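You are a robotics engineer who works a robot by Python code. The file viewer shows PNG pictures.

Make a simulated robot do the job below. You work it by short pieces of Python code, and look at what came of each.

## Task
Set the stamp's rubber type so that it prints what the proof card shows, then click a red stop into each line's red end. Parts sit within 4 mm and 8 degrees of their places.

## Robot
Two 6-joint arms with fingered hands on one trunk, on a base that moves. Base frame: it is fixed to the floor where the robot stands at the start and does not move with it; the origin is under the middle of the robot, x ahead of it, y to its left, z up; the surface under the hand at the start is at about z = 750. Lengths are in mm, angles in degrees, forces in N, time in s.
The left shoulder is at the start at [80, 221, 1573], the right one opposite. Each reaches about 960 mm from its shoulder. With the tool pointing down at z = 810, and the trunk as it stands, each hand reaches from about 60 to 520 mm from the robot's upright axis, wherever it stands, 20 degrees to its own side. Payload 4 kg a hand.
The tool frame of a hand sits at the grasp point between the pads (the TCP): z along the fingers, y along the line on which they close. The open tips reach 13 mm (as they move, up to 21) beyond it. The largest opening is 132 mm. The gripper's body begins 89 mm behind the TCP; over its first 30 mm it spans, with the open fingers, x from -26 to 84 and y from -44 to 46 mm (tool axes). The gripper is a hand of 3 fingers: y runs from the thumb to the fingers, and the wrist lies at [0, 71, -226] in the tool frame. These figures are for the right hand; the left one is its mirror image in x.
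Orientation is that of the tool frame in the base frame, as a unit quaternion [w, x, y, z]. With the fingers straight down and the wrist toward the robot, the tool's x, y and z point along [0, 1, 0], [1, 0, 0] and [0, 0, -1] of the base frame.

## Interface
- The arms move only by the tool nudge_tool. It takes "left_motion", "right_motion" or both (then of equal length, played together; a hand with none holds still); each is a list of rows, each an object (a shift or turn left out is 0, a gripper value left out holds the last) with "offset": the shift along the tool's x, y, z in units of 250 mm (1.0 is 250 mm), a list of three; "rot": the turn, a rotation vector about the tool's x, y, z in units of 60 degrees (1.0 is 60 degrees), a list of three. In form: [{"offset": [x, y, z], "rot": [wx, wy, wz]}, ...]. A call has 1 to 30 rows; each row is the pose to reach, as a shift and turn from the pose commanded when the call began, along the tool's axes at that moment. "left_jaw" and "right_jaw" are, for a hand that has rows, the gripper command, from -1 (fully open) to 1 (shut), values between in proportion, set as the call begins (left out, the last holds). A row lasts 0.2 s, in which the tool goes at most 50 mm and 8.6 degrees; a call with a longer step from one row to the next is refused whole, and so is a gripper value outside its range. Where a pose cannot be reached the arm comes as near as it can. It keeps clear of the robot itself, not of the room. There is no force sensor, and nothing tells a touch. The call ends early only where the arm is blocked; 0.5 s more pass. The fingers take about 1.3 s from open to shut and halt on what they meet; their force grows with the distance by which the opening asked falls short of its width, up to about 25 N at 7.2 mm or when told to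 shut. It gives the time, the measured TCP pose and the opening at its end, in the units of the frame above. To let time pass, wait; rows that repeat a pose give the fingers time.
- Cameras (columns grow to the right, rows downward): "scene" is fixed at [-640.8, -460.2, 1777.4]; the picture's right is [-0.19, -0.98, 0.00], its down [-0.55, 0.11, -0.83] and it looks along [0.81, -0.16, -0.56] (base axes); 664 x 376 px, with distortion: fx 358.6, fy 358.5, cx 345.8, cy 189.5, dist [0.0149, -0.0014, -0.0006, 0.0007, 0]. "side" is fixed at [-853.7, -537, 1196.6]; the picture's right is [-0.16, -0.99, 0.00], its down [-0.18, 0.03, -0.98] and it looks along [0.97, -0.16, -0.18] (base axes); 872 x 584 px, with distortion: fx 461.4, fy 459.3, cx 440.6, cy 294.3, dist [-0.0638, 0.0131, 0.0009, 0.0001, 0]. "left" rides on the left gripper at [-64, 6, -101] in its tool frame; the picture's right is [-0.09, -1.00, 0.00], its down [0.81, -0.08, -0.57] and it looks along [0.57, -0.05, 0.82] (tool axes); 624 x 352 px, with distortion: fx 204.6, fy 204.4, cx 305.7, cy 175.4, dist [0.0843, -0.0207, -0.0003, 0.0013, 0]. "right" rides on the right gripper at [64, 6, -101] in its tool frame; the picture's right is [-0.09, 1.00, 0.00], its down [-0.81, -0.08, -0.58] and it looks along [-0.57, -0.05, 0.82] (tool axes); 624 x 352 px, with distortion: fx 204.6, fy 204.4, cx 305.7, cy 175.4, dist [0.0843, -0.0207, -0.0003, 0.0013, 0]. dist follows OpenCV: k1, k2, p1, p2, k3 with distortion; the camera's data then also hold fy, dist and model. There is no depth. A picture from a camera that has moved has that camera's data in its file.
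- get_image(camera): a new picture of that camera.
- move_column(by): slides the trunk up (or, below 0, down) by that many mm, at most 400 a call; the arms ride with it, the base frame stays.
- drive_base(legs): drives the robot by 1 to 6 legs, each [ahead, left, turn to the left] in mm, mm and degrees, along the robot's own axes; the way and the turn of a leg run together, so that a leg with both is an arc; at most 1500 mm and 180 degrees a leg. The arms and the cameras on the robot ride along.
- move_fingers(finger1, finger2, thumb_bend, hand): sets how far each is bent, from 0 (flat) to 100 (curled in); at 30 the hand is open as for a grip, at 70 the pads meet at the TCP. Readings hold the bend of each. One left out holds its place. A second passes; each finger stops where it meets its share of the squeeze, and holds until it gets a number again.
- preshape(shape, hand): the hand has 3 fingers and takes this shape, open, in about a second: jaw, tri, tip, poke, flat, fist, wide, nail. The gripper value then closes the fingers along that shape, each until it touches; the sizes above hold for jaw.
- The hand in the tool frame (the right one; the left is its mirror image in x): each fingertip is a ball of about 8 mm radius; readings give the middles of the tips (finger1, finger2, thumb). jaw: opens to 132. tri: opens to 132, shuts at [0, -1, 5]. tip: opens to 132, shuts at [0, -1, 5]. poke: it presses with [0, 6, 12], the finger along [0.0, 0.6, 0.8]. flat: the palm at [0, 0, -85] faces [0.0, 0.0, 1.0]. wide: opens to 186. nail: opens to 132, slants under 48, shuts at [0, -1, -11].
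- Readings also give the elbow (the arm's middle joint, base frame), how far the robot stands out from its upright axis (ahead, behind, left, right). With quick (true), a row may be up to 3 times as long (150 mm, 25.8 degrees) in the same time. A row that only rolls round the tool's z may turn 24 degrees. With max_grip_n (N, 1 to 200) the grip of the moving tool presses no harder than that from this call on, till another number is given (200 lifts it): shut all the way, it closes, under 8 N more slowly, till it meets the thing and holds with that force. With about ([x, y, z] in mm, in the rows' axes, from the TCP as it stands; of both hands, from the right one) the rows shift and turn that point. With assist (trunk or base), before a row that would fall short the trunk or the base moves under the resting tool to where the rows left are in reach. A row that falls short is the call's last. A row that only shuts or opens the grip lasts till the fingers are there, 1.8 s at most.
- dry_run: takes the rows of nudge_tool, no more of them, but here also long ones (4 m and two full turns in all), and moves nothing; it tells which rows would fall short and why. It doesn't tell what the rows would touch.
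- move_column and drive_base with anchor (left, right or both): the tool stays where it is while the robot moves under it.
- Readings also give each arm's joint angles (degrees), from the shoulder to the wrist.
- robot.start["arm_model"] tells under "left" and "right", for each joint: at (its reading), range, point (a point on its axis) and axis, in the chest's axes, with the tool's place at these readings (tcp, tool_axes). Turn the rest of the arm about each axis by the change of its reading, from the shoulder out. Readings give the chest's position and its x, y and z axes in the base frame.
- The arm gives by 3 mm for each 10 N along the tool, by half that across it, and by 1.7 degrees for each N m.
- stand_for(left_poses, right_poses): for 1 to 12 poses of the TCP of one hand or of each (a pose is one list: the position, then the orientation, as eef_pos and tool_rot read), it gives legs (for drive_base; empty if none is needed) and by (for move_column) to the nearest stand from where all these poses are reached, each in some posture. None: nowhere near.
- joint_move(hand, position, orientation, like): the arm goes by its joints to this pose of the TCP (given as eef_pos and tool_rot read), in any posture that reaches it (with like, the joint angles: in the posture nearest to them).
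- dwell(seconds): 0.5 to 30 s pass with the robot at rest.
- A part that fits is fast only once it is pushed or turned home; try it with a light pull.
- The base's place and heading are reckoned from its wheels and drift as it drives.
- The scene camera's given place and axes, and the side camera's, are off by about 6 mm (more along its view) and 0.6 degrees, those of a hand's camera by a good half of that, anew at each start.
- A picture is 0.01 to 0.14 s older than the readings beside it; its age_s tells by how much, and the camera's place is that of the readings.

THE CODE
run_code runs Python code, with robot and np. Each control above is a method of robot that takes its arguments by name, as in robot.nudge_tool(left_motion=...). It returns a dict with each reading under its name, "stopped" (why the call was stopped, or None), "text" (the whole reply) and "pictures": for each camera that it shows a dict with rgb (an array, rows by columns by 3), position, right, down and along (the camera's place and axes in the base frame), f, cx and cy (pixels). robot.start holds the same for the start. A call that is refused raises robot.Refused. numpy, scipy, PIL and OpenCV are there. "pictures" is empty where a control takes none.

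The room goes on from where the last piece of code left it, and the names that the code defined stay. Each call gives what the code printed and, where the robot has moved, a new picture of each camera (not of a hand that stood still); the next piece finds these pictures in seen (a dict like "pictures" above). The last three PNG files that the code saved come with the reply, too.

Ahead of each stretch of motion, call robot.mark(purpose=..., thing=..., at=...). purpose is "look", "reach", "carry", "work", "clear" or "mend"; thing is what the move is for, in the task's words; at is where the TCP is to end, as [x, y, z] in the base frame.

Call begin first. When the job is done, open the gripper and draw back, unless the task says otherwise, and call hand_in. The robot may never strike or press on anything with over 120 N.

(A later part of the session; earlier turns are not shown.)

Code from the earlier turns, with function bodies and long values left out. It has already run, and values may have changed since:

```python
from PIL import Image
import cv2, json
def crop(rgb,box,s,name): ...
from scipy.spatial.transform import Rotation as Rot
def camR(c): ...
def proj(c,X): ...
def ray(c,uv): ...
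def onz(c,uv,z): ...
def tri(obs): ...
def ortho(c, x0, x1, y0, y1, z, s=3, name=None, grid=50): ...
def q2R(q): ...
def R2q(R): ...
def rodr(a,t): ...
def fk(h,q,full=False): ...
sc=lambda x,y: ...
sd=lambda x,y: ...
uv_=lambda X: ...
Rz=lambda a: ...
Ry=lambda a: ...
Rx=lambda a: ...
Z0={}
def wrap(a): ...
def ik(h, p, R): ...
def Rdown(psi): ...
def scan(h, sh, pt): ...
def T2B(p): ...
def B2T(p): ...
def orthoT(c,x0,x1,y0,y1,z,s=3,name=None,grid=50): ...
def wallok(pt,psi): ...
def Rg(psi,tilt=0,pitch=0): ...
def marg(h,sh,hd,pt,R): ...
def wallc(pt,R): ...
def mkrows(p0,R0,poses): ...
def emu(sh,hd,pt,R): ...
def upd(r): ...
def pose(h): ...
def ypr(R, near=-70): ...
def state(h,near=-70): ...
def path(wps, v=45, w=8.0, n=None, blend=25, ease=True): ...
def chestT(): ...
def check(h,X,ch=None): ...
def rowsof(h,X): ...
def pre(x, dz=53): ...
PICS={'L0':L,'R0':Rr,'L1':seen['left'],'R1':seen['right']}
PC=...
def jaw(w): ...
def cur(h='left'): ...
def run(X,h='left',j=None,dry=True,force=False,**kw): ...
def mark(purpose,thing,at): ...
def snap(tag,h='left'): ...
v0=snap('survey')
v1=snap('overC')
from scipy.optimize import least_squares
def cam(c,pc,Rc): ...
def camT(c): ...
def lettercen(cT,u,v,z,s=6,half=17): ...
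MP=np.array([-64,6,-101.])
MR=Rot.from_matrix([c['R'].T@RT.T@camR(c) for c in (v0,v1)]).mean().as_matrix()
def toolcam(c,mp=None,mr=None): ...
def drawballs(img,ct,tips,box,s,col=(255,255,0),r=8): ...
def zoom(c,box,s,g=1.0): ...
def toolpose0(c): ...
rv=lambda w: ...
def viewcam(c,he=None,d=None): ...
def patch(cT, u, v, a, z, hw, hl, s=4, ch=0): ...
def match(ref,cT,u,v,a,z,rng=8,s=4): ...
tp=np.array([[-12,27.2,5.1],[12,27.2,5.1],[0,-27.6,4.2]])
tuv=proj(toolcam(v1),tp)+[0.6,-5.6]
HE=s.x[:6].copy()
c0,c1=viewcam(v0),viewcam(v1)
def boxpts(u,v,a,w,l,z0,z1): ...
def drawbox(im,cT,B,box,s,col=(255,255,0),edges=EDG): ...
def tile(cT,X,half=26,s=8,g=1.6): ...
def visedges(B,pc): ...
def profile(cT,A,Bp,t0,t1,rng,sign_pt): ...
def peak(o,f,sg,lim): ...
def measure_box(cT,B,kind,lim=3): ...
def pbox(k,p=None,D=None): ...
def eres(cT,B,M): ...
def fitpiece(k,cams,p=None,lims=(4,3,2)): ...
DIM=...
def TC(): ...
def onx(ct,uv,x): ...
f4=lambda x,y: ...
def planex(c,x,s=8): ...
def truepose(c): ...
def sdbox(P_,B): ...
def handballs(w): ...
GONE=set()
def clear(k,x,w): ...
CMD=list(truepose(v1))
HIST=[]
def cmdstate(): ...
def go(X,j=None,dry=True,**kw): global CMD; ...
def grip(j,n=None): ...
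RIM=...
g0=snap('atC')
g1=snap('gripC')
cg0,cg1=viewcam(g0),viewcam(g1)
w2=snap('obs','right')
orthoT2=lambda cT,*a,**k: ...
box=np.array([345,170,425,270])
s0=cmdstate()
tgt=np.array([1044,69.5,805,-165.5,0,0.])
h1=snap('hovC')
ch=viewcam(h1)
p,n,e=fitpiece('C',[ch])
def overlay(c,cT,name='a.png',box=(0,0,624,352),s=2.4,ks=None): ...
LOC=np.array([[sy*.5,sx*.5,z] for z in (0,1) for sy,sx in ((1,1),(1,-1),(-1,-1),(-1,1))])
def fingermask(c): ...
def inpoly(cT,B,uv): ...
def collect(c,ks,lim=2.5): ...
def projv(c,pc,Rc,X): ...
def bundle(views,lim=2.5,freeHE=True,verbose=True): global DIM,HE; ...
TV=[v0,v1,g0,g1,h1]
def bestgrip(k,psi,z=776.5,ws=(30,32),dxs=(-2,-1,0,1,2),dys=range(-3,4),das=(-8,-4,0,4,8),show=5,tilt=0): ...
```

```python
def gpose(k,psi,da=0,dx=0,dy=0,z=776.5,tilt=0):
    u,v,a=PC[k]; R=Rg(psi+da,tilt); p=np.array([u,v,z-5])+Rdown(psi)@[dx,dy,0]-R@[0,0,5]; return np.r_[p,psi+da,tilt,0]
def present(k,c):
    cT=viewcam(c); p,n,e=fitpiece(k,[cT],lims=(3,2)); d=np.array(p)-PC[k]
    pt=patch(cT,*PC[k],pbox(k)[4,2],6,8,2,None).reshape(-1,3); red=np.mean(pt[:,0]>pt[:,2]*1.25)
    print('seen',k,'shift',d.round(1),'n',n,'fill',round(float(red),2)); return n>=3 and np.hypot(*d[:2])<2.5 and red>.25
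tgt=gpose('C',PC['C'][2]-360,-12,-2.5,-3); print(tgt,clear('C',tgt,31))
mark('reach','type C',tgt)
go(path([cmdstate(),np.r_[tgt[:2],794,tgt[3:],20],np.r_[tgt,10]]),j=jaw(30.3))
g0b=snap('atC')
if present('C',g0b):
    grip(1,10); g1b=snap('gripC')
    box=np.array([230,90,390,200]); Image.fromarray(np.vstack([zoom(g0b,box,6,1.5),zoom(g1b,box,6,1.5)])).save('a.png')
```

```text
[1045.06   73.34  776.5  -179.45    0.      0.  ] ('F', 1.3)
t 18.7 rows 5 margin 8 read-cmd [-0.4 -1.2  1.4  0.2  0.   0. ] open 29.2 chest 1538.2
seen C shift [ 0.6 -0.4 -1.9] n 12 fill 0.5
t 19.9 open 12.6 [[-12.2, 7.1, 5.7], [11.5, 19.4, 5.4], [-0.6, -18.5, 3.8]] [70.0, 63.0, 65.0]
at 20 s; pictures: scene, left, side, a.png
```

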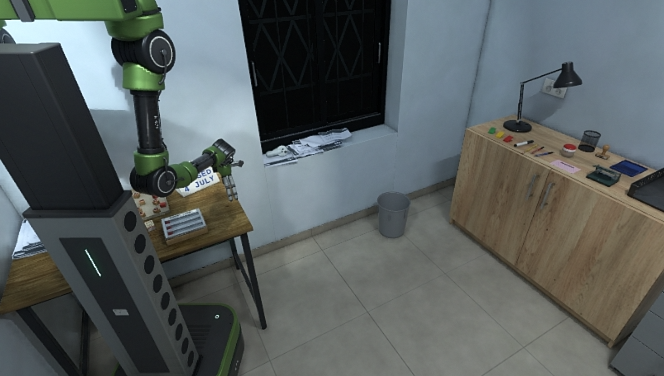

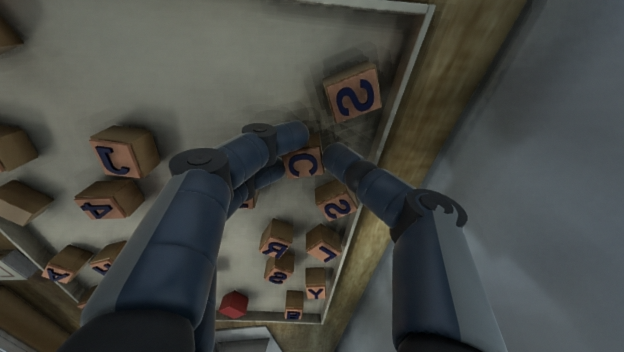

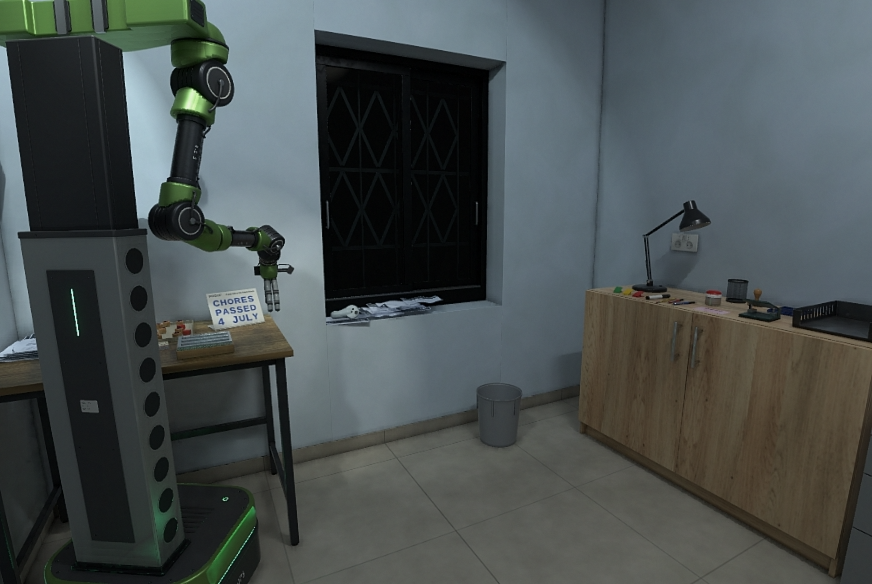

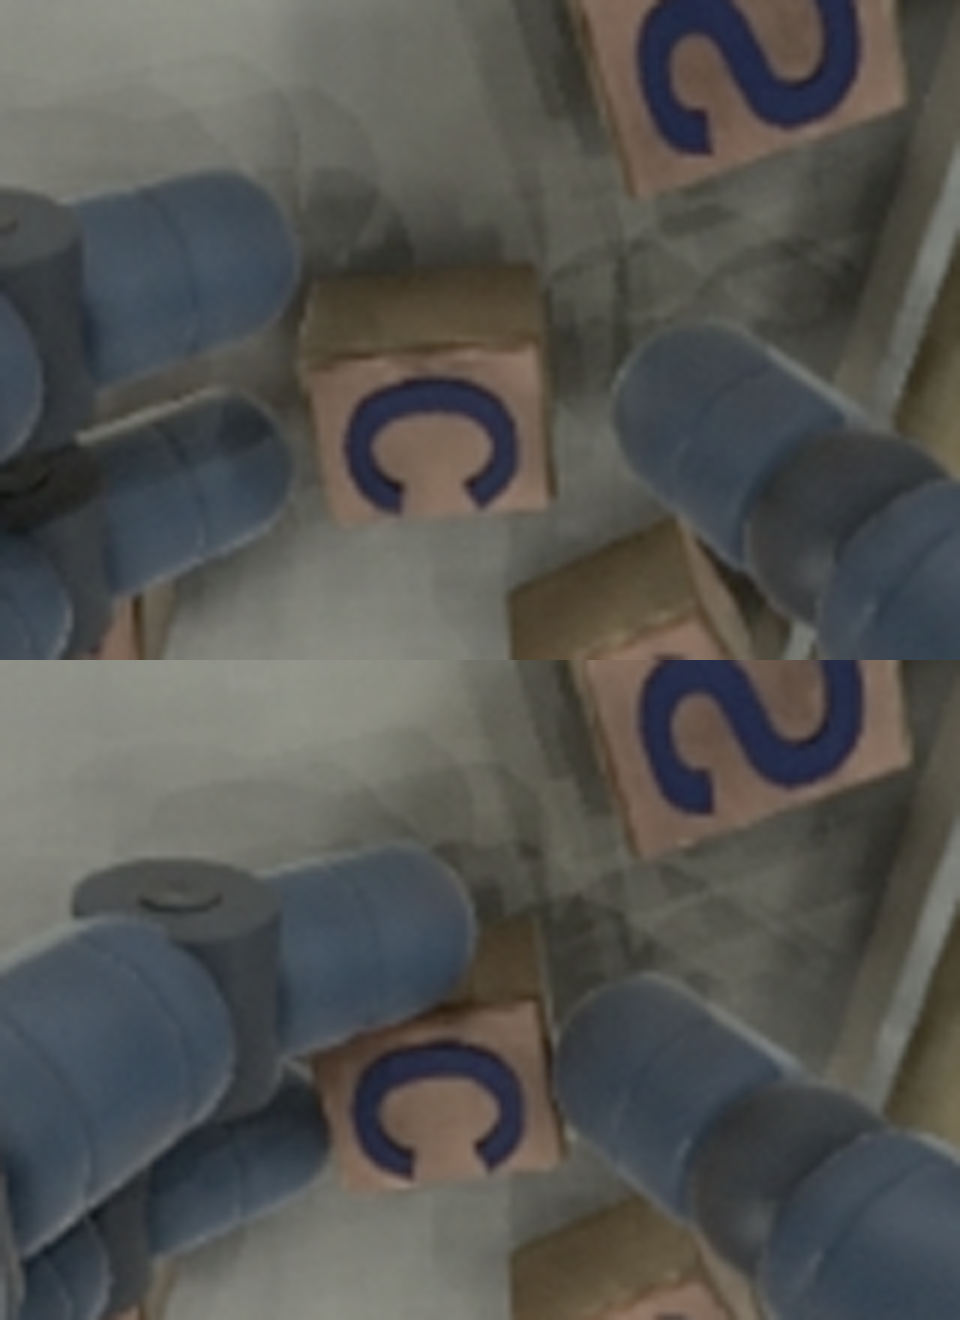

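```python
def tcam(c): return toolcam(c,MP+HE[:3],rv(HE[3:])@MR)
def hbox(x,k='C'):
    # x = (tx,ty,tz of top centre, rx,ry,rz) in the tool frame; long axis along y
    w,l,h=(DIM['wr'],DIM['lr'],DIM['zr']-DIM['zf']) if k[0]=='r' else (DIM['w'],DIM['l'],(DIM['zs'] if k=='sp' else DIM['zt'])-DIM['zf'])
    L_=np.c_[LOC[:,1]*w,LOC[:,0]*l,(1-LOC[:,2])*h]; return L_@rv(x[3:]).T+x[:3]
def clickfit(c,pts,x0,k='C'):
    ct=tcam(c); s_=least_squares(lambda x:np.r_[np.ravel([proj(ct,hbox(x,k)[i])-uv for i,uv in pts.items()])/.4,(x-x0)/[9,9,1,3,3,30]],x0); return s_.x,s_.fun
f6=lambda x,y:np.array([230+x/6-.5,90+y/6-.5])
# corners: 4:(+x,+y) 5:(-x,+y) 6:(-x,-y) 7:(+x,-y)
xa,e=clickfit(g0b,{5:f6(300,366),6:f6(545,340),7:f6(555,508),4:f6(332,525),1:f6(308,283),2:f6(532,262)},np.array([2,0,.5,0,0,-12.])); print(xa,e[:12])
xb,e=clickfit(g1b,{5:f6(308,1050-660),6:f6(546,990-660),7:f6(565,1160-660),4:f6(345,1192-660),2:f6(532,915-660)},np.array([2,0,.5,0,0,-12.])); print(xb,e[:10])
for dx in (-2,-1,0,1,2):
    B=hbox(xb+[dx,0,0,0,0,0]); print(dx,sdbox(np.array([[-12,7.1,5.1],[12,19.4,5.1],[0,-18.5,3.9]]),B[[0,3,2,1,4,7,6,5]]))
box=np.array([250,100,370,200]); im=zoom(g1b,box,10,1.7); drawbox(im,tcam(g1b),hbox(xb),box,10); drawballs(im,tcam(g1b),[[-12,7.1,5.1],[12,19.4,5.1],[0,-18.5,3.9]],box,10,(0,255,255)); Image.fromarray(im).save('a.png')
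```

```text
[  3.01   1.85   1.71  -2.09   0.61 -10.65] [-0.26 -0.56  0.28  0.15  0.05  0.11 -0.64  1.93  1.61 -0.54 -1.03 -0.92]
[  3.65   0.88   2.29  -2.72  -1.32 -15.09] [-1.64 -4.19  0.03  3.35  1.79  0.19  1.6   1.93 -1.65 -1.  ]
-2 [5.08 8.78 7.54]
-1 [6.05 8.52 7.8 ]
0 [7.01 8.26 8.07]
1 [7.98 8.   8.33]
2 [8.95 7.74 8.59]
at 20 s; pictures: a.png
```

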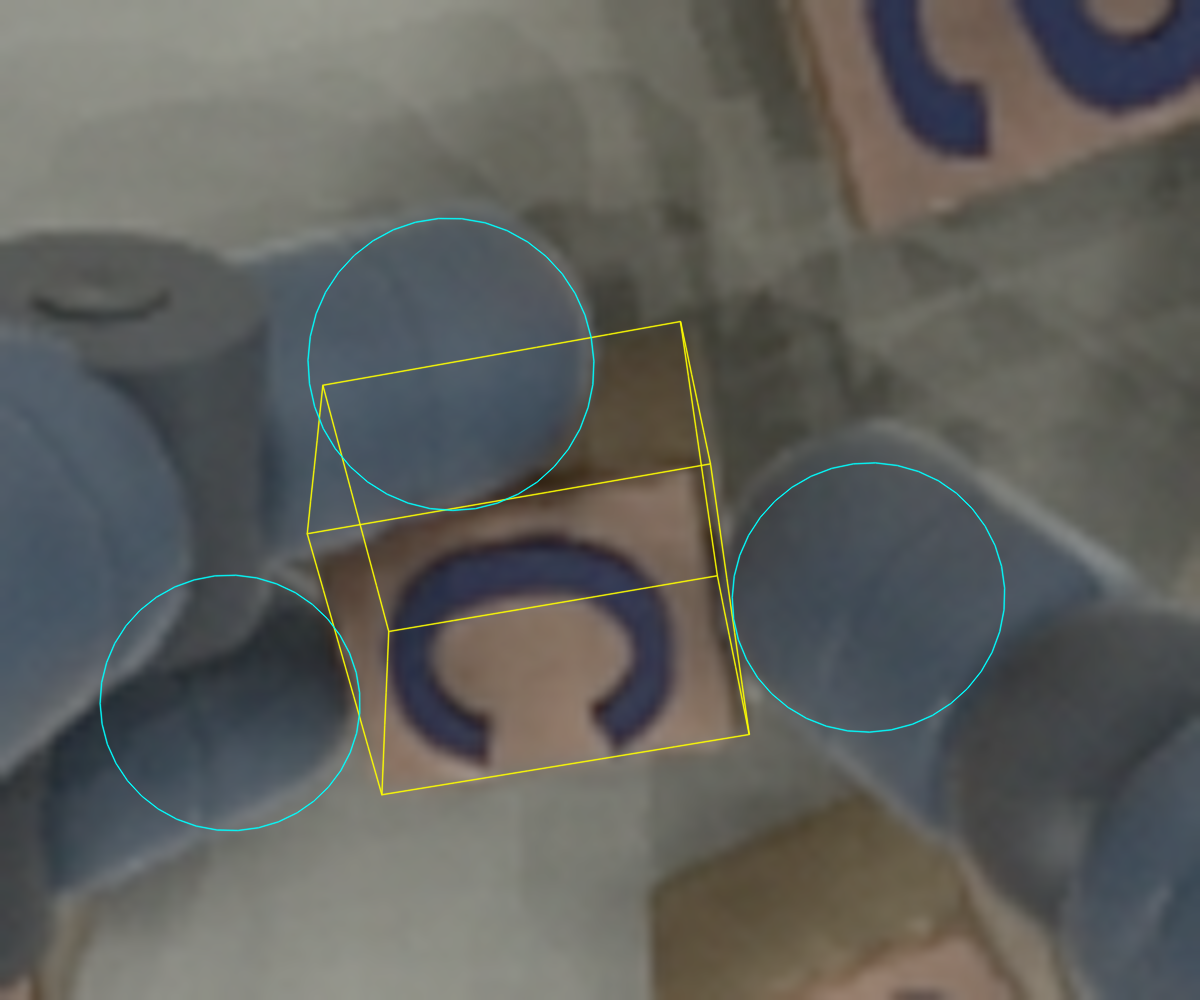

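```python
cw=camT(w2); f7=lambda x,y:(240+x/7-.5,170+y/7-.5)
cR2=camT(PICS['R2'])
def onv(cT,uv,v):
    d=ray(cT,uv); return cT['position']+d*((v-cT['position'][1])/d[:,1])[:,None]
for zt in (750,753):
    b=onz(cR2,[f7(545,163)],zt)[0]; print(b,onv(cR2,[f7(555,255),f7(555,315)],b[1]),onv(cR2,[f7(555,315)],b[1]+2))
def smooth(s,a,b): t=np.clip((s-a)/(b-a),0,1); return t*t*(3-2*t)
def lin(s,a,b): return np.clip((s-a)/(b-a),0,1)
def zfloor(p):  # lowest TCP height for travelling, with a piece in hand
    dst=max(abs(p[0]-660)-85,abs(p[1]+220)-90,0)
    return 812+ (836-812)*(1-smooth(dst,45,110))
def transit(A,B,lift=28,drop=0,need=6.5,verbose=True,zmin=None):
    A=np.array(A,float);B=np.array(B,float); best=None
    d=B[:2]-A[:2]; Ld=np.linalg.norm(d); nrm=np.array([-d[1],d[0]])/max(Ld,1); dpsi=abs(B[3]-A[3]); c,C=chestT(); shl=c+C@Z0['left']['S']
    A1=A.copy();A1[2]+=lift; B1=B.copy();B1[2]+=drop
    S_=np.linspace(0,1,19)
    cands=[]
    for (a,b) in ((0,1),(0,.8),(.2,1),(0,.6),(.4,1)):
        for pit in (0,6,12,18,24):
            for bul in (0,25,-25,50,-50):
                n=max(Ld/45,dpsi/8/(b-a)); cands.append((n+pit*.25+abs(bul)*.04+(0 if (a,b)==(0,1) else .8),a,b,pit,bul))
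    cands.sort()
    for cost,a,b,pit,bul in cands:
        W=A1+(B1-A1)*S_[:,None]; W[:,3]=A[3]+(B[3]-A[3])*lin(S_,a,b); bump=np.sin(np.pi*S_)
        W[:,:2]+=nrm*(bul*bump)[:,None]
        env=np.minimum(1,bump*2)
        phi=np.degrees(np.arctan2(W[:,1]-shl[1],W[:,0]-shl[0])); rho=wrap(W[:,3]-phi)
        W[:,5]+=-pit*env*np.exp(-(rho/65)**2)
        zf=np.array([zfloor(p) if zmin is None else zmin(p) for p in W]); W[1:-1,2]=np.maximum(np.minimum(W[1:-1,2],np.maximum(zf[1:-1],min(A1[2],B1[2]))),zf[1:-1])+.15*np.abs(W[1:-1,5])
        m,q=check('left',W); wl=min(wallc(w[:3],Rg(*w[3:6])) for w in W)
        ok=min(m[1:-1].min(),need+(99 if np.nanmax(np.abs(np.diff(q,axis=0)))<45 else -99))
        lim=min(need,m[0]-.5,m[-1]-.5)
        if best is None or ok>best[0]: best=(ok,W,(a,b,pit,bul),wl)
        if ok>=lim and wl>=min(8,wallc(A[:3],Rg(*A[3:6]))-1,wallc(B[:3],Rg(*B[3:6]))-1): best=(ok,W,(a,b,pit,bul),wl); break
    W=best[1]; wps=[A]+([np.r_[W[0],16]] if lift else [])+list(W[1:])+([np.r_[B,14]] if drop else [])
    X=path(wps,v=44,w=7.8)
    if verbose: print('transit',best[2],'margin',round(best[0],1),'wall',round(best[3]),'rows',len(X))
    return X
def handfor(xh,pos,up):
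    # hand pose that puts the held piece's top centre at pos, upright, its +y axis toward 'up'
    Rp=Rdown(up); R=Rp@rv(xh[3:]).T; p=np.array(pos,float)-R@xh[:3]; return np.r_[p,ypr(R,up)]
xh=np.array([3.7,.9,2.0,0,0,-15.])
B=handfor(xh,(699,-278,790+19+22),0.5); print(B)
X=transit(cmdstate(),B,lift=36); print(X.round()); print(check('left',X)[0].round())
print(robot.dry_run(left_motion=mkrows(*CMD,[(x[:3],Rg(*x[3:6])) for x in X[:30]]))['text'])
```

```text
[ 661.87 -306.26  750.  ] [[ 661.31 -306.26  777.98]
 [ 662.21 -306.26  793.92]] [[ 662.19 -304.26  792.  ]]
[ 661.9  -308.79  753.  ] [[ 661.34 -308.79  780.62]
 [ 662.23 -308.79  796.36]] [[ 662.21 -306.79  794.44]]
[ 697.2  -281.36  833.    -14.5     0.      0.  ]
transit (0, 1, 12, 0) margin 5.7 wall 69 rows 25
[[1045.   73.  785. -179.    0.   -0.]
 [1045.   73.  799. -179.    0.   -0.]
 [1040.   68.  810. -177.    0.   -0.]
 [1026.   54.  812. -170.    0.   -0.]
 [1009.   37.  813. -162.    0.   -0.]
 [ 993.   20.  813. -155.    0.   -0.]
 [ 977.    4.  813. -147.    0.   -0.]
 [ 960.  -13.  813. -139.    0.   -1.]
 [ 944.  -30.  813. -131.    0.   -1.]
 [ 928.  -46.  813. -124.    0.   -2.]
 [ 911.  -63.  813. -116.    0.   -3.]
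 [ 895.  -79.  813. -108.    0.   -4.]
 [ 879.  -96.  813. -101.    0.   -6.]
 [ 863. -112.  814.  -93.    0.   -7.]
 [ 847. -128.  816.  -86.    0.   -9.]
 [ 831. -145.  822.  -78.    0.  -11.]
 [ 815. -161.  829.  -70.    0.  -12.]
 [ 799. -178.  835.  -63.    0.  -12.]
 [ 782. -194.  837.  -55.    0.  -11.]
 [ 766. -211.  838.  -47.    0.  -10.]
 [ 751. -227.  837.  -40.    0.   -8.]
 [ 736. -242.  837.  -33.    0.   -5.]
 [ 720. -258.  836.  -25.    0.   -3.]
 [ 705. -273.  834.  -18.    0.   -1.]
 [ 697. -281.  833.  -14.    0.   -0.]]
[ 7.  7. 13. 30. 46. 56. 53. 45. 38. 31. 24. 20. 16. 13. 11.  9.  7.  6.  6.  7.  8.  9. 12. 16. 18.]
every row is in reach
left fingertips at the last pose, as now bent (base frame): [[759.0, -58.0, 828.0], [769.0, -33.0, 828.0], [733.0, -48.0, 830.0]]
at 20 s; pictures: scene, side
```

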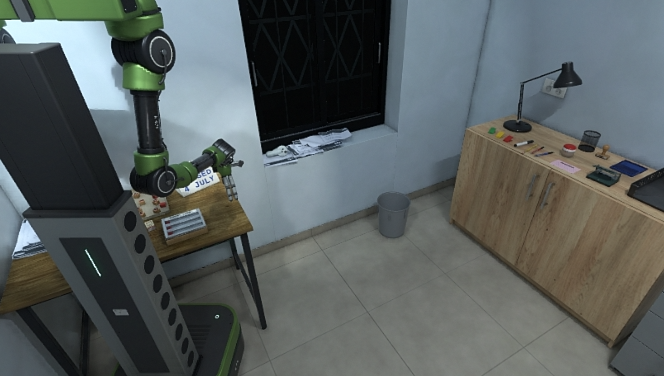

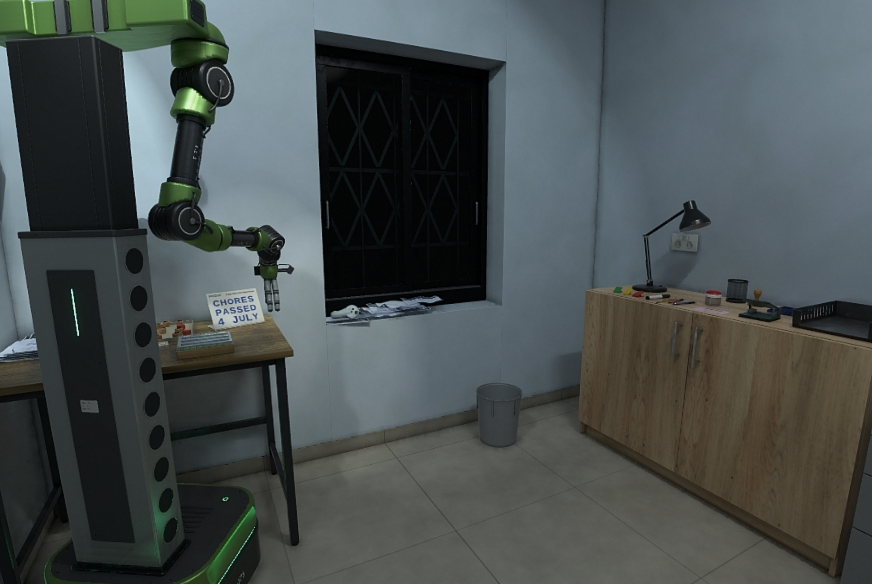

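```python
B=handfor(xh,(699,-278,834),0.5)
X=transit(cmdstate(),B,lift=36)
mark('carry','type C to the right end of the first line',[697,-285,805])
go(X); GONE.add('C')
s1=snap('hovS'); w3=snap('obs','right')
Image.fromarray(zoom(s1,np.array([130,40,500,290]),4,1.4)).save('a.png')
Image.fromarray(zoom(w3,np.array([200,170,440,352]),6,1.3)).save('b.png')
```

```text
transit (0, 1, 12, 0) margin 5.7 wall 69 rows 25
t 26.3 rows 25 margin 6 read-cmd [ 1.3 -0.3  0.2  0.2  0.2 -0. ] open 12.4 chest 1537.3
at 26 s; pictures: scene, left, side, a.png, b.png
```

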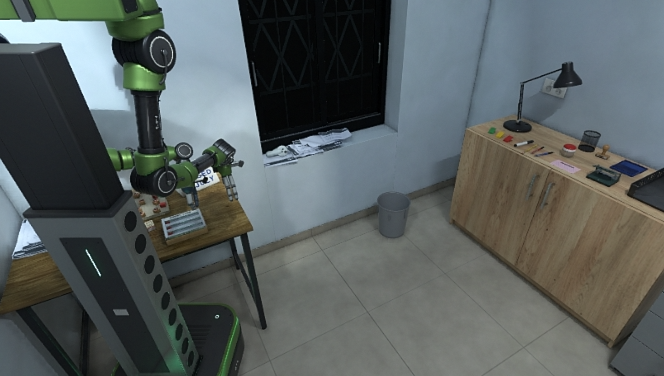

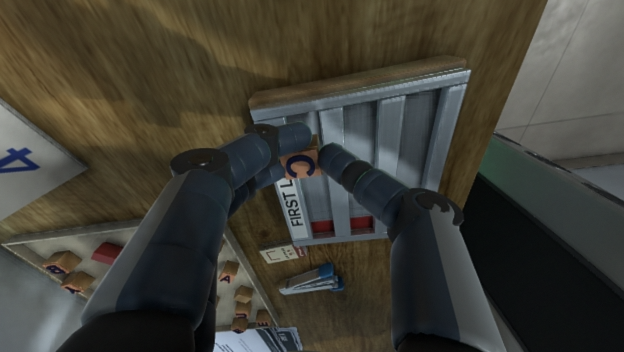

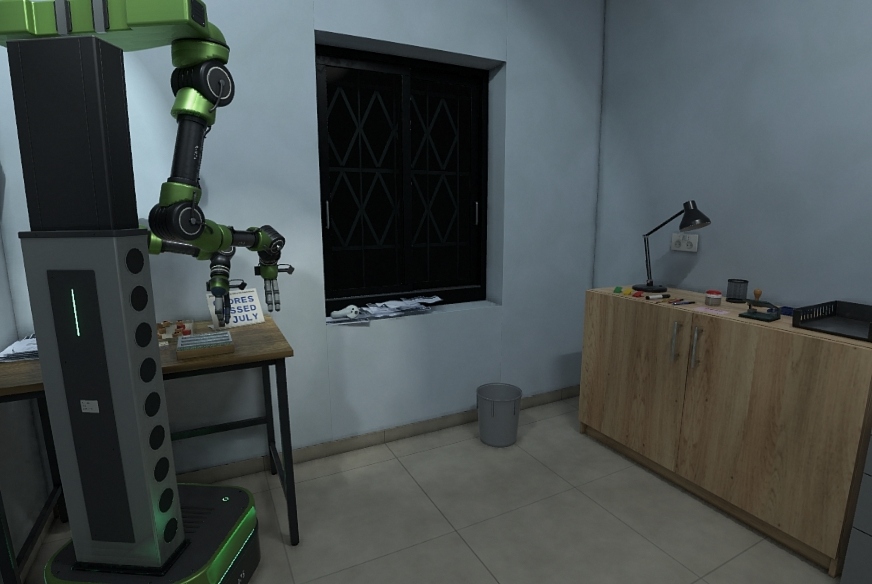

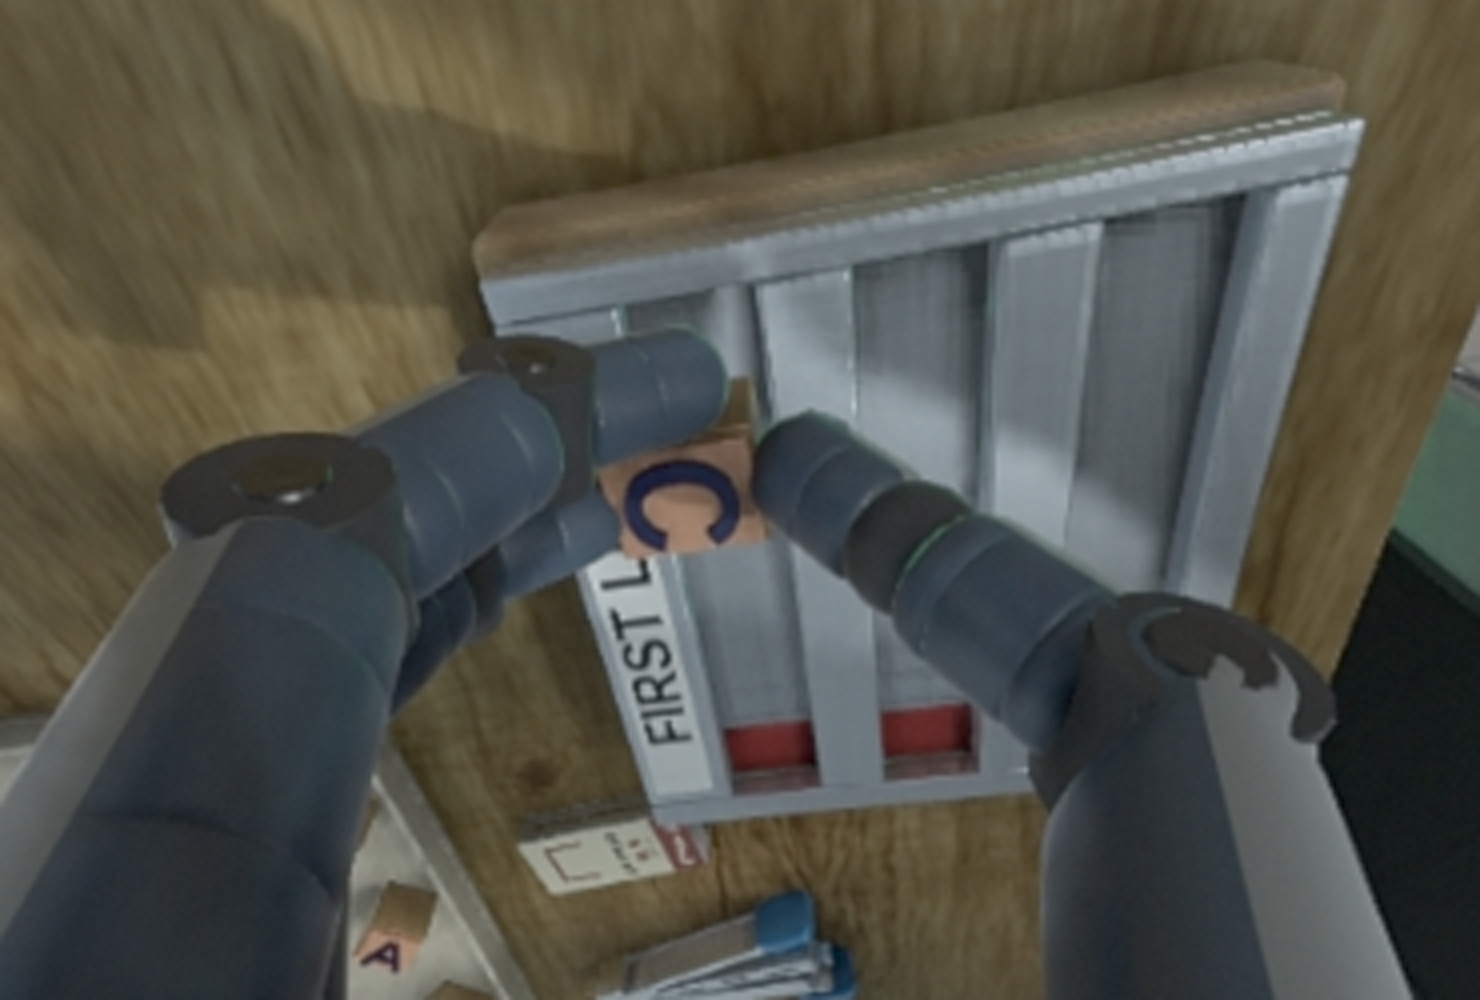

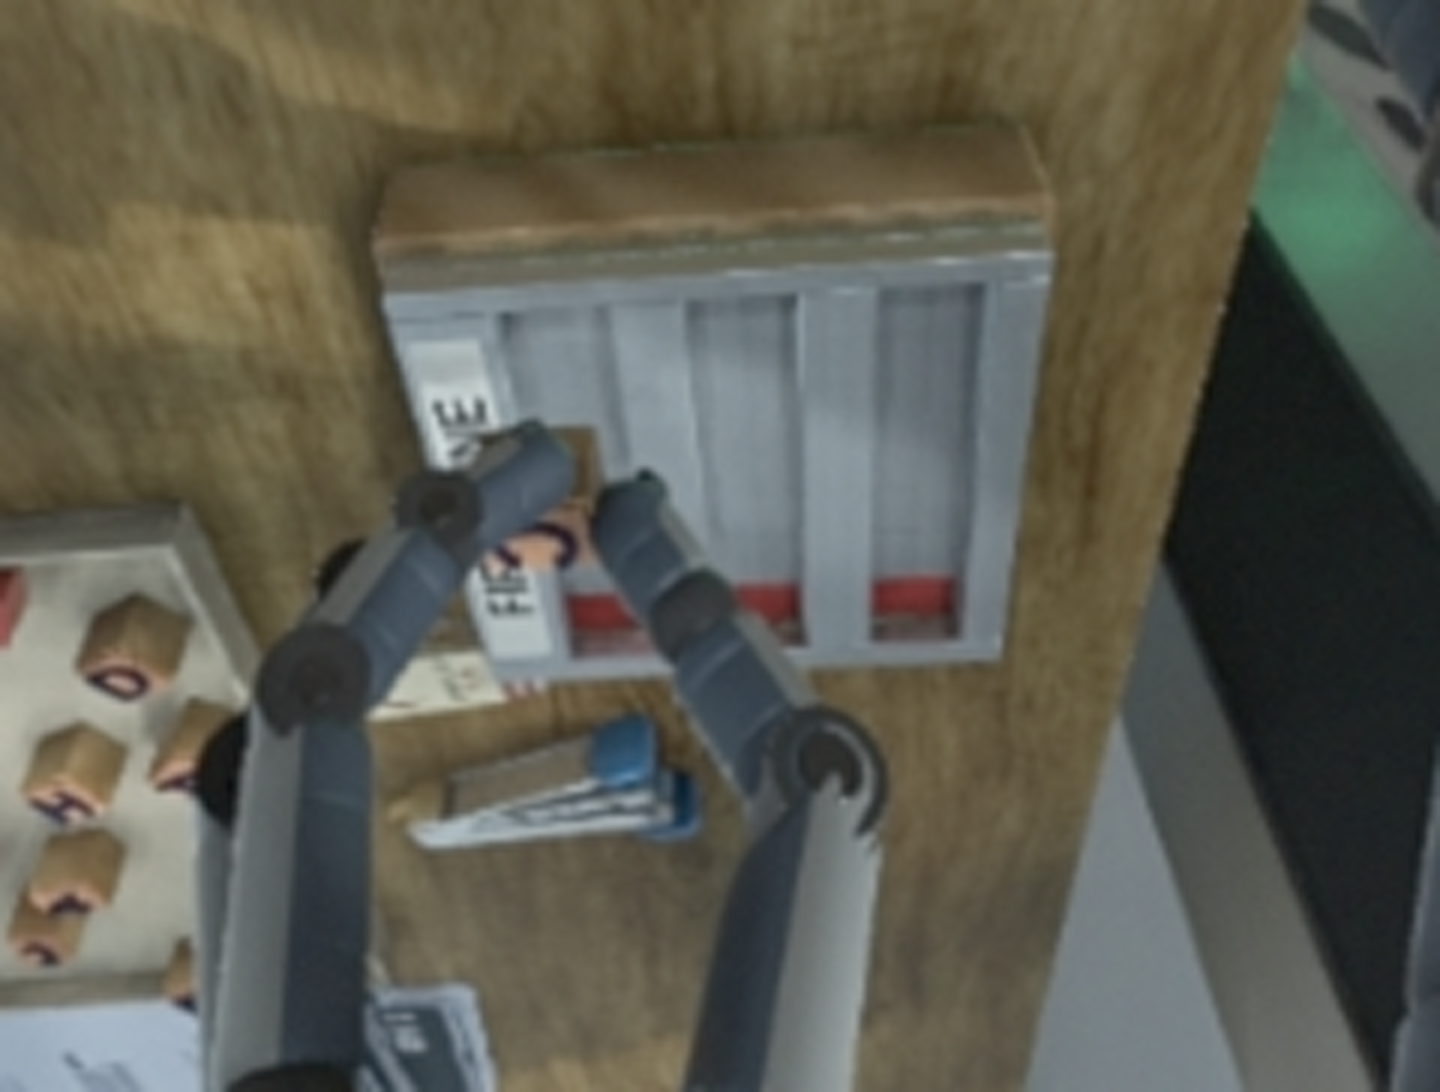

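```python
cs1=viewcam(s1); print(s1['p0'],cmdstate())
def orthog(cT,x0,x1,y0,y1,z,s,name,grid=10,g=1.3):
    c=dict(cT); c['rgb']=np.uint8(255*(np.asarray(cT['rgb'])/255.)**(1/g)); return ortho(c,x0,x1,y0,y1,z,s,name,grid)
orthog(cs1,575,750,-320,-125,794,7,'a.png',grid=20)
orthog(camT(w2),575,750,-320,-125,794,7,'b.png',grid=20);
```

```text
[ 698.53 -282.06  836.71] [ 697.2  -281.36  836.    -14.5     0.      0.  ]
at 26 s; pictures: a.png, b.png
```

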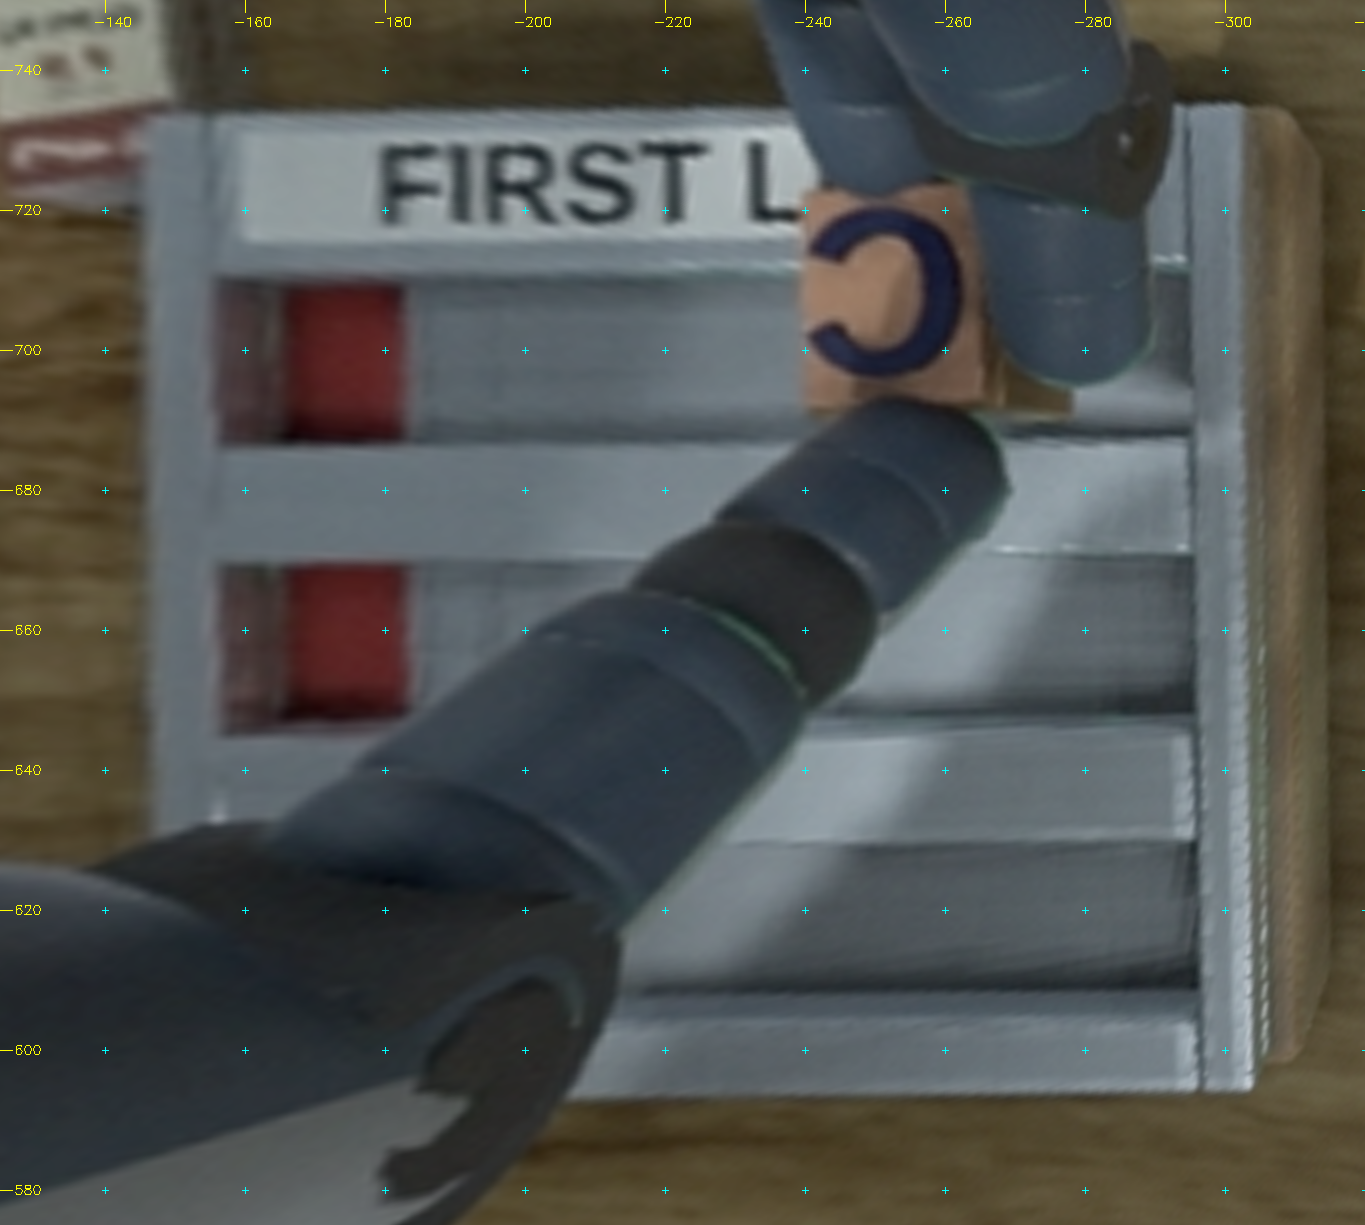

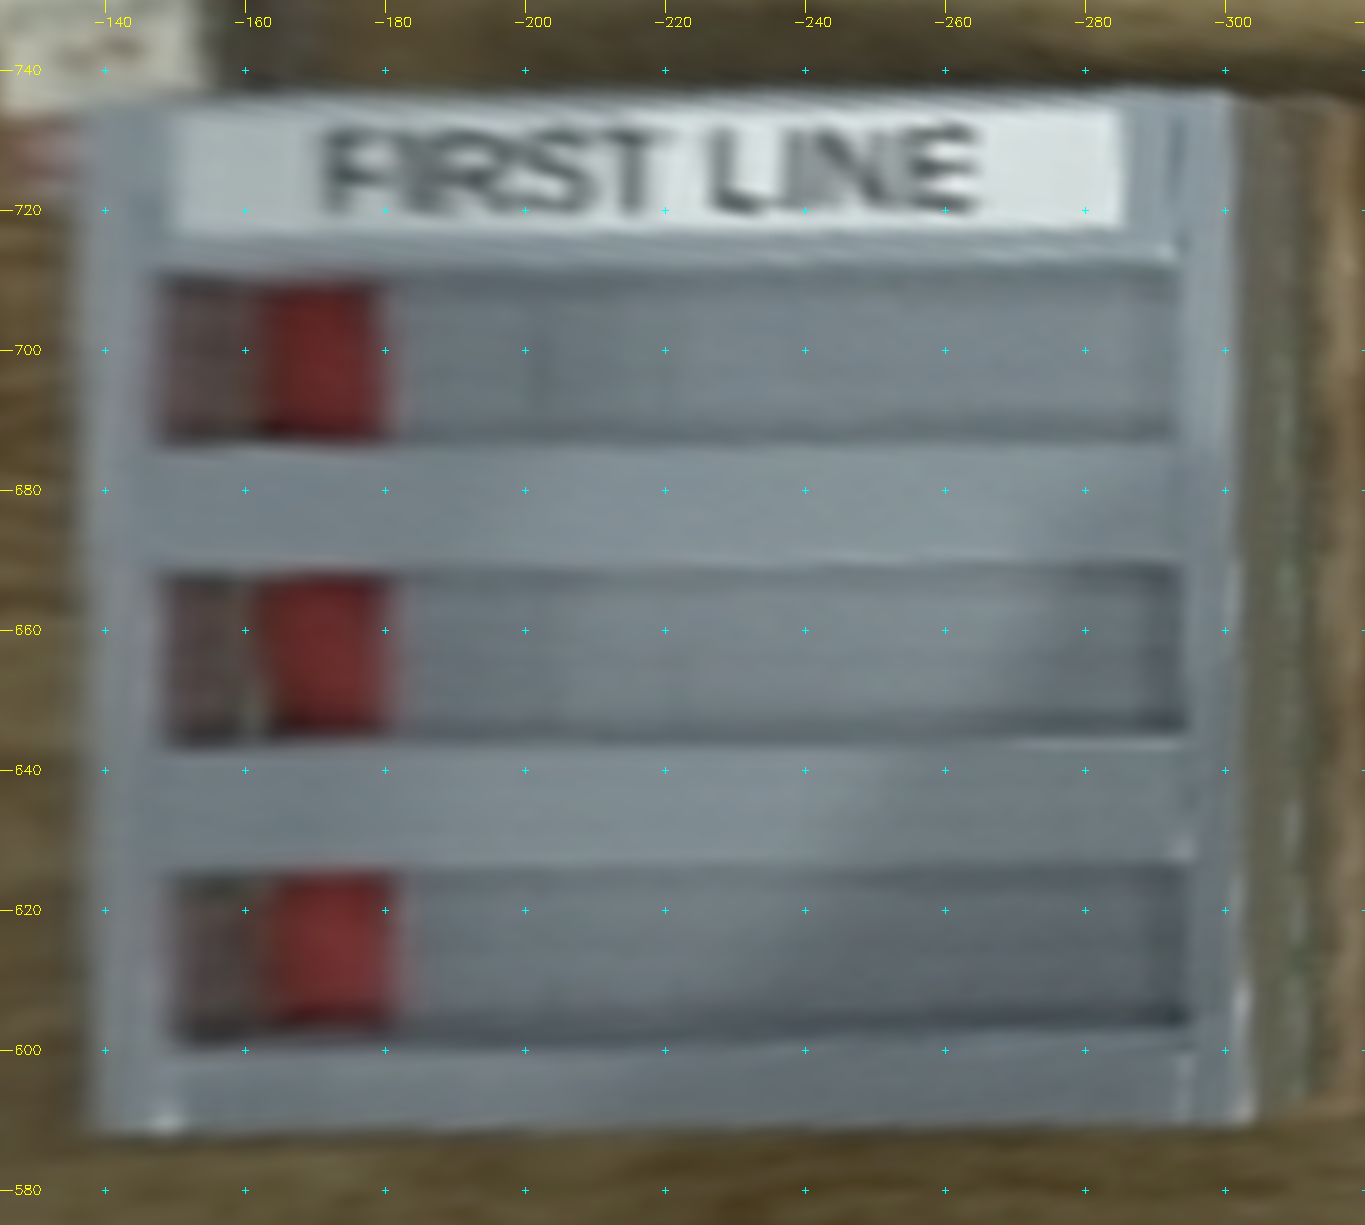

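```python
oa=lambda cT,x,y:proj(cT,np.array([750-y/7,-125-x/7,794.]))
cw=camT(w2)
pairs=[((1245,103),(1232,92)),((1255,1090),(1255,1122)),((145,117),(80,104)),((1188,268),(1178,260)),((1190,437),(1182,441)),((1192,555),(1185,562)),((1194,722),(1188,735)),((1195,841),(1190,862)),((1197,1000),(1193,1033)),
 ((216,278),(153,272)),((217,446),(155,448)),((219,564),(158,571)),((220,735),(162,746)),((240,240),(176,234)),((241,127),(174,114)),((385,148),(330,130)),((757,220),(716,212))]
UA=np.array([oa(cs1,*a) for a,b in pairs]); UB=np.array([oa(cw,*b) for a,b in pairs])
def rcam(x,c=None): return cam(c or w2,cw['position']+x[:3],rv(x[3:6])@camR(cw))
# held piece in s1
f4s=lambda x,y:np.array([130+x/4-.5,40+y/4-.5])
xh1,e=clickfit(s1,{6:f4s(755,428),7:f4s(768,541),4:f4s(625,557),2:f4s(748,378)},xh); print(xh1,e[:8])
pT,RTt=s1['p0'],s1['R0']; HB=pT+hbox(xh1)@RTt.T
f6w=lambda x,y:np.array([200+x/6-.5,170+y/6-.5])
xr=np.zeros(6); zt=790.
for it,lim in enumerate((5,3,2)):
    cR=rcam(xr); Ms={k:measure_box(cR,pbox(k),k[0],lim) for k in ('D','A','H','r3','sp','4')}
    def res(x):
        c=rcam(x); X=np.c_[x[7:].reshape(-1,2),np.full(len(UA),x[6])]
        r=[(proj(cs1,X)-UA).ravel()/.4,(proj(c,X)-UB).ravel()/.4,x[:6]/[3,3,3,.35,.35,.35],(proj(c,HB[2])-f6w(598,428))/.6,(proj(c,HB[4:].mean(0)+[0,0,1])-f6w(533,548))/1.]
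        r+=[eres(c,pbox(k),M)/.7 for k,M in Ms.items()]; return np.concatenate(r)
    s3=least_squares(res,np.r_[xr,zt,onz(cs1,UA,zt)[:,:2].ravel()],loss='soft_l1'); xr=s3.x[:6]; zt=s3.x[6]
    print(xr,zt,np.sqrt(np.diag(np.linalg.inv(s3.jac.T@s3.jac)))[:7],np.sqrt(np.mean(s3.fun**2)),{k:len(M) for k,M in Ms.items()})
print(s3.x[7:].reshape(-1,2).round(1).tolist())
cR=rcam(xr,w3); box=np.array([170,180,400,352]); im=zoom(w3,box,6,1.3)
for k in PC:
    if k!='C': B=pbox(k); drawbox(im,cR,B,box,6,edges=[e[:2] for e in visedges(B,cR['position'])])
drawbox(im,cR,HB,box,6); Image.fromarray(im).save('a.png')
```

```text
[  4.64   2.21   3.19  -0.34   1.73 -14.02] [-0.04  0.38  0.83 -0.81 -1.35  0.85  0.57 -0.29]
[ 2.17  5.8  -8.49  0.    0.12  0.2 ] 791.2739868261184 [0.91 2.44 1.3  0.18 0.18 0.14 2.27] 1.0560006742084032 {'D': 15, 'A': 14, 'H': 13, 'r3': 6, 'sp': 8, '4': 9}
[ 2.82  5.78 -9.44  0.15  0.27  0.23] 791.3617309247098 [0.88 2.07 1.27 0.18 0.18 0.13 1.94] 0.7853991071716802 {'D': 16, 'A': 16, 'H': 16, 'r3': 10, 'sp': 13, '4': 9}
[ 2.92  5.79 -9.3   0.13  0.3   0.23] 791.3248228320155 [0.88 2.05 1.26 0.18 0.17 0.13 1.93] 0.7403131438383824 {'D': 16, 'A': 15, 'H': 15, 'r3': 10, 'sp': 13, '4': 9}
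[[736.0, -302.0], [592.6, -303.7], [733.9, -142.0], [712.2, -293.8], [687.5, -294.1], [670.4, -294.5], [646.2, -294.8], [628.8, -294.9], [605.6, -295.2], [710.5, -152.2], [686.1, -152.4], [669.0, -152.7], [644.3, -152.9], [716.0, -155.7], [732.5, -155.8], [729.7, -176.9], [719.0, -230.9]]
at 26 s; pictures: a.png
```

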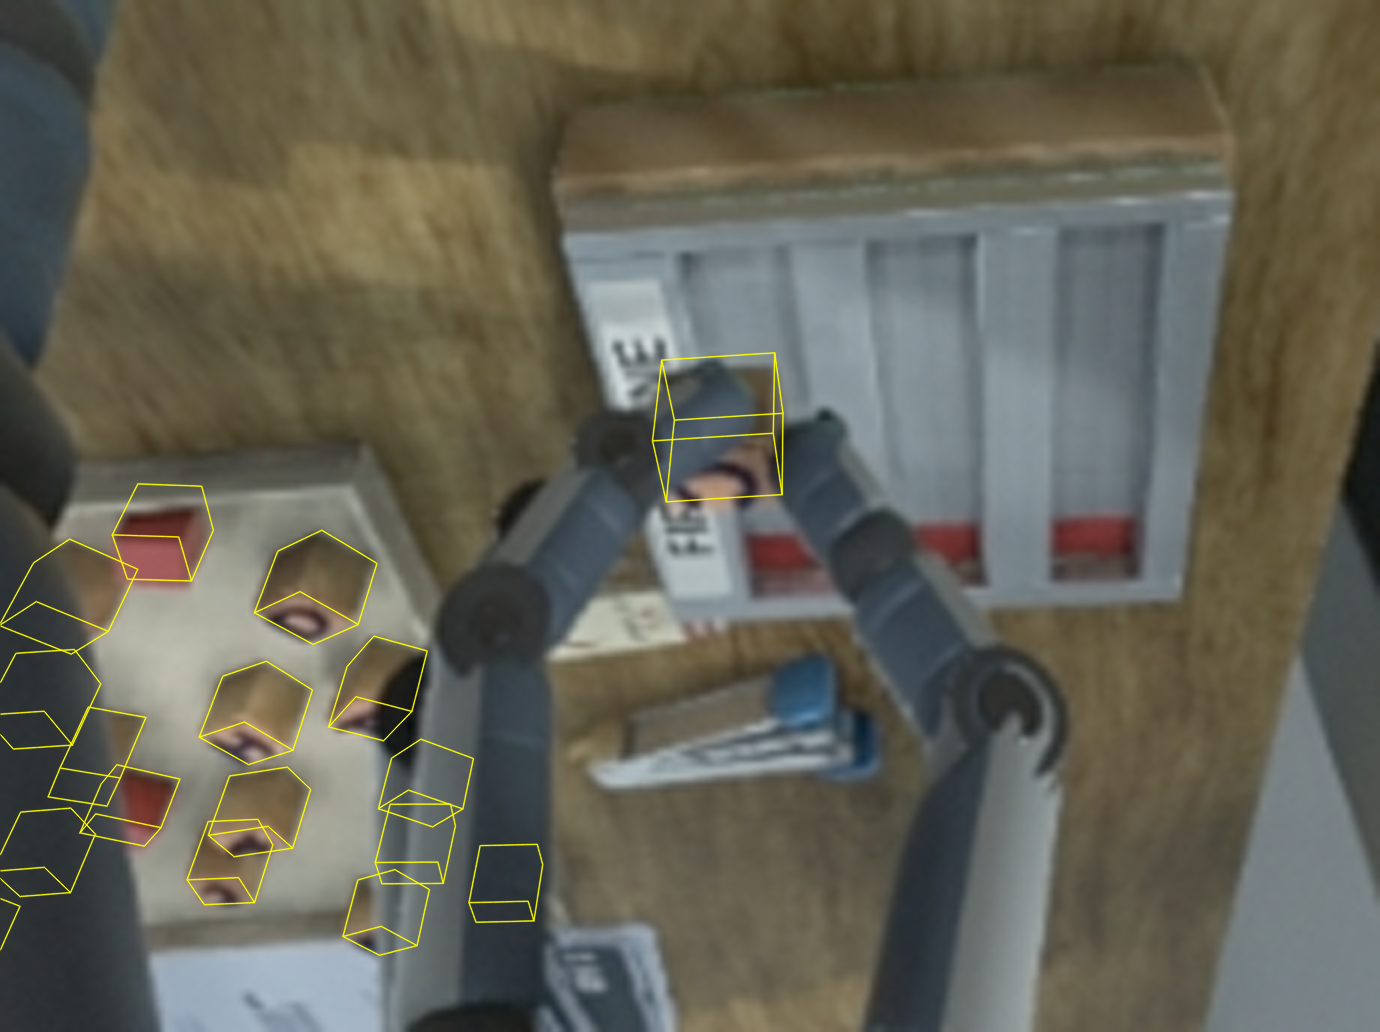

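```python
box=np.array([272,120,336,190]); im=zoom(s1,box,16,1.5); im2=im.copy(); drawbox(im2,tcam(s1),hbox(xh1),box,16)
Image.fromarray(im).save('a.png'); Image.fromarray(im2).save('b.png')
box=np.array([280,120,344,185]); Image.fromarray(zoom(g0b,box-[6,0,6,0],16,1.8)).save('c.png')
```

```text
at 26 s; pictures: a.png, b.png, c.png
```

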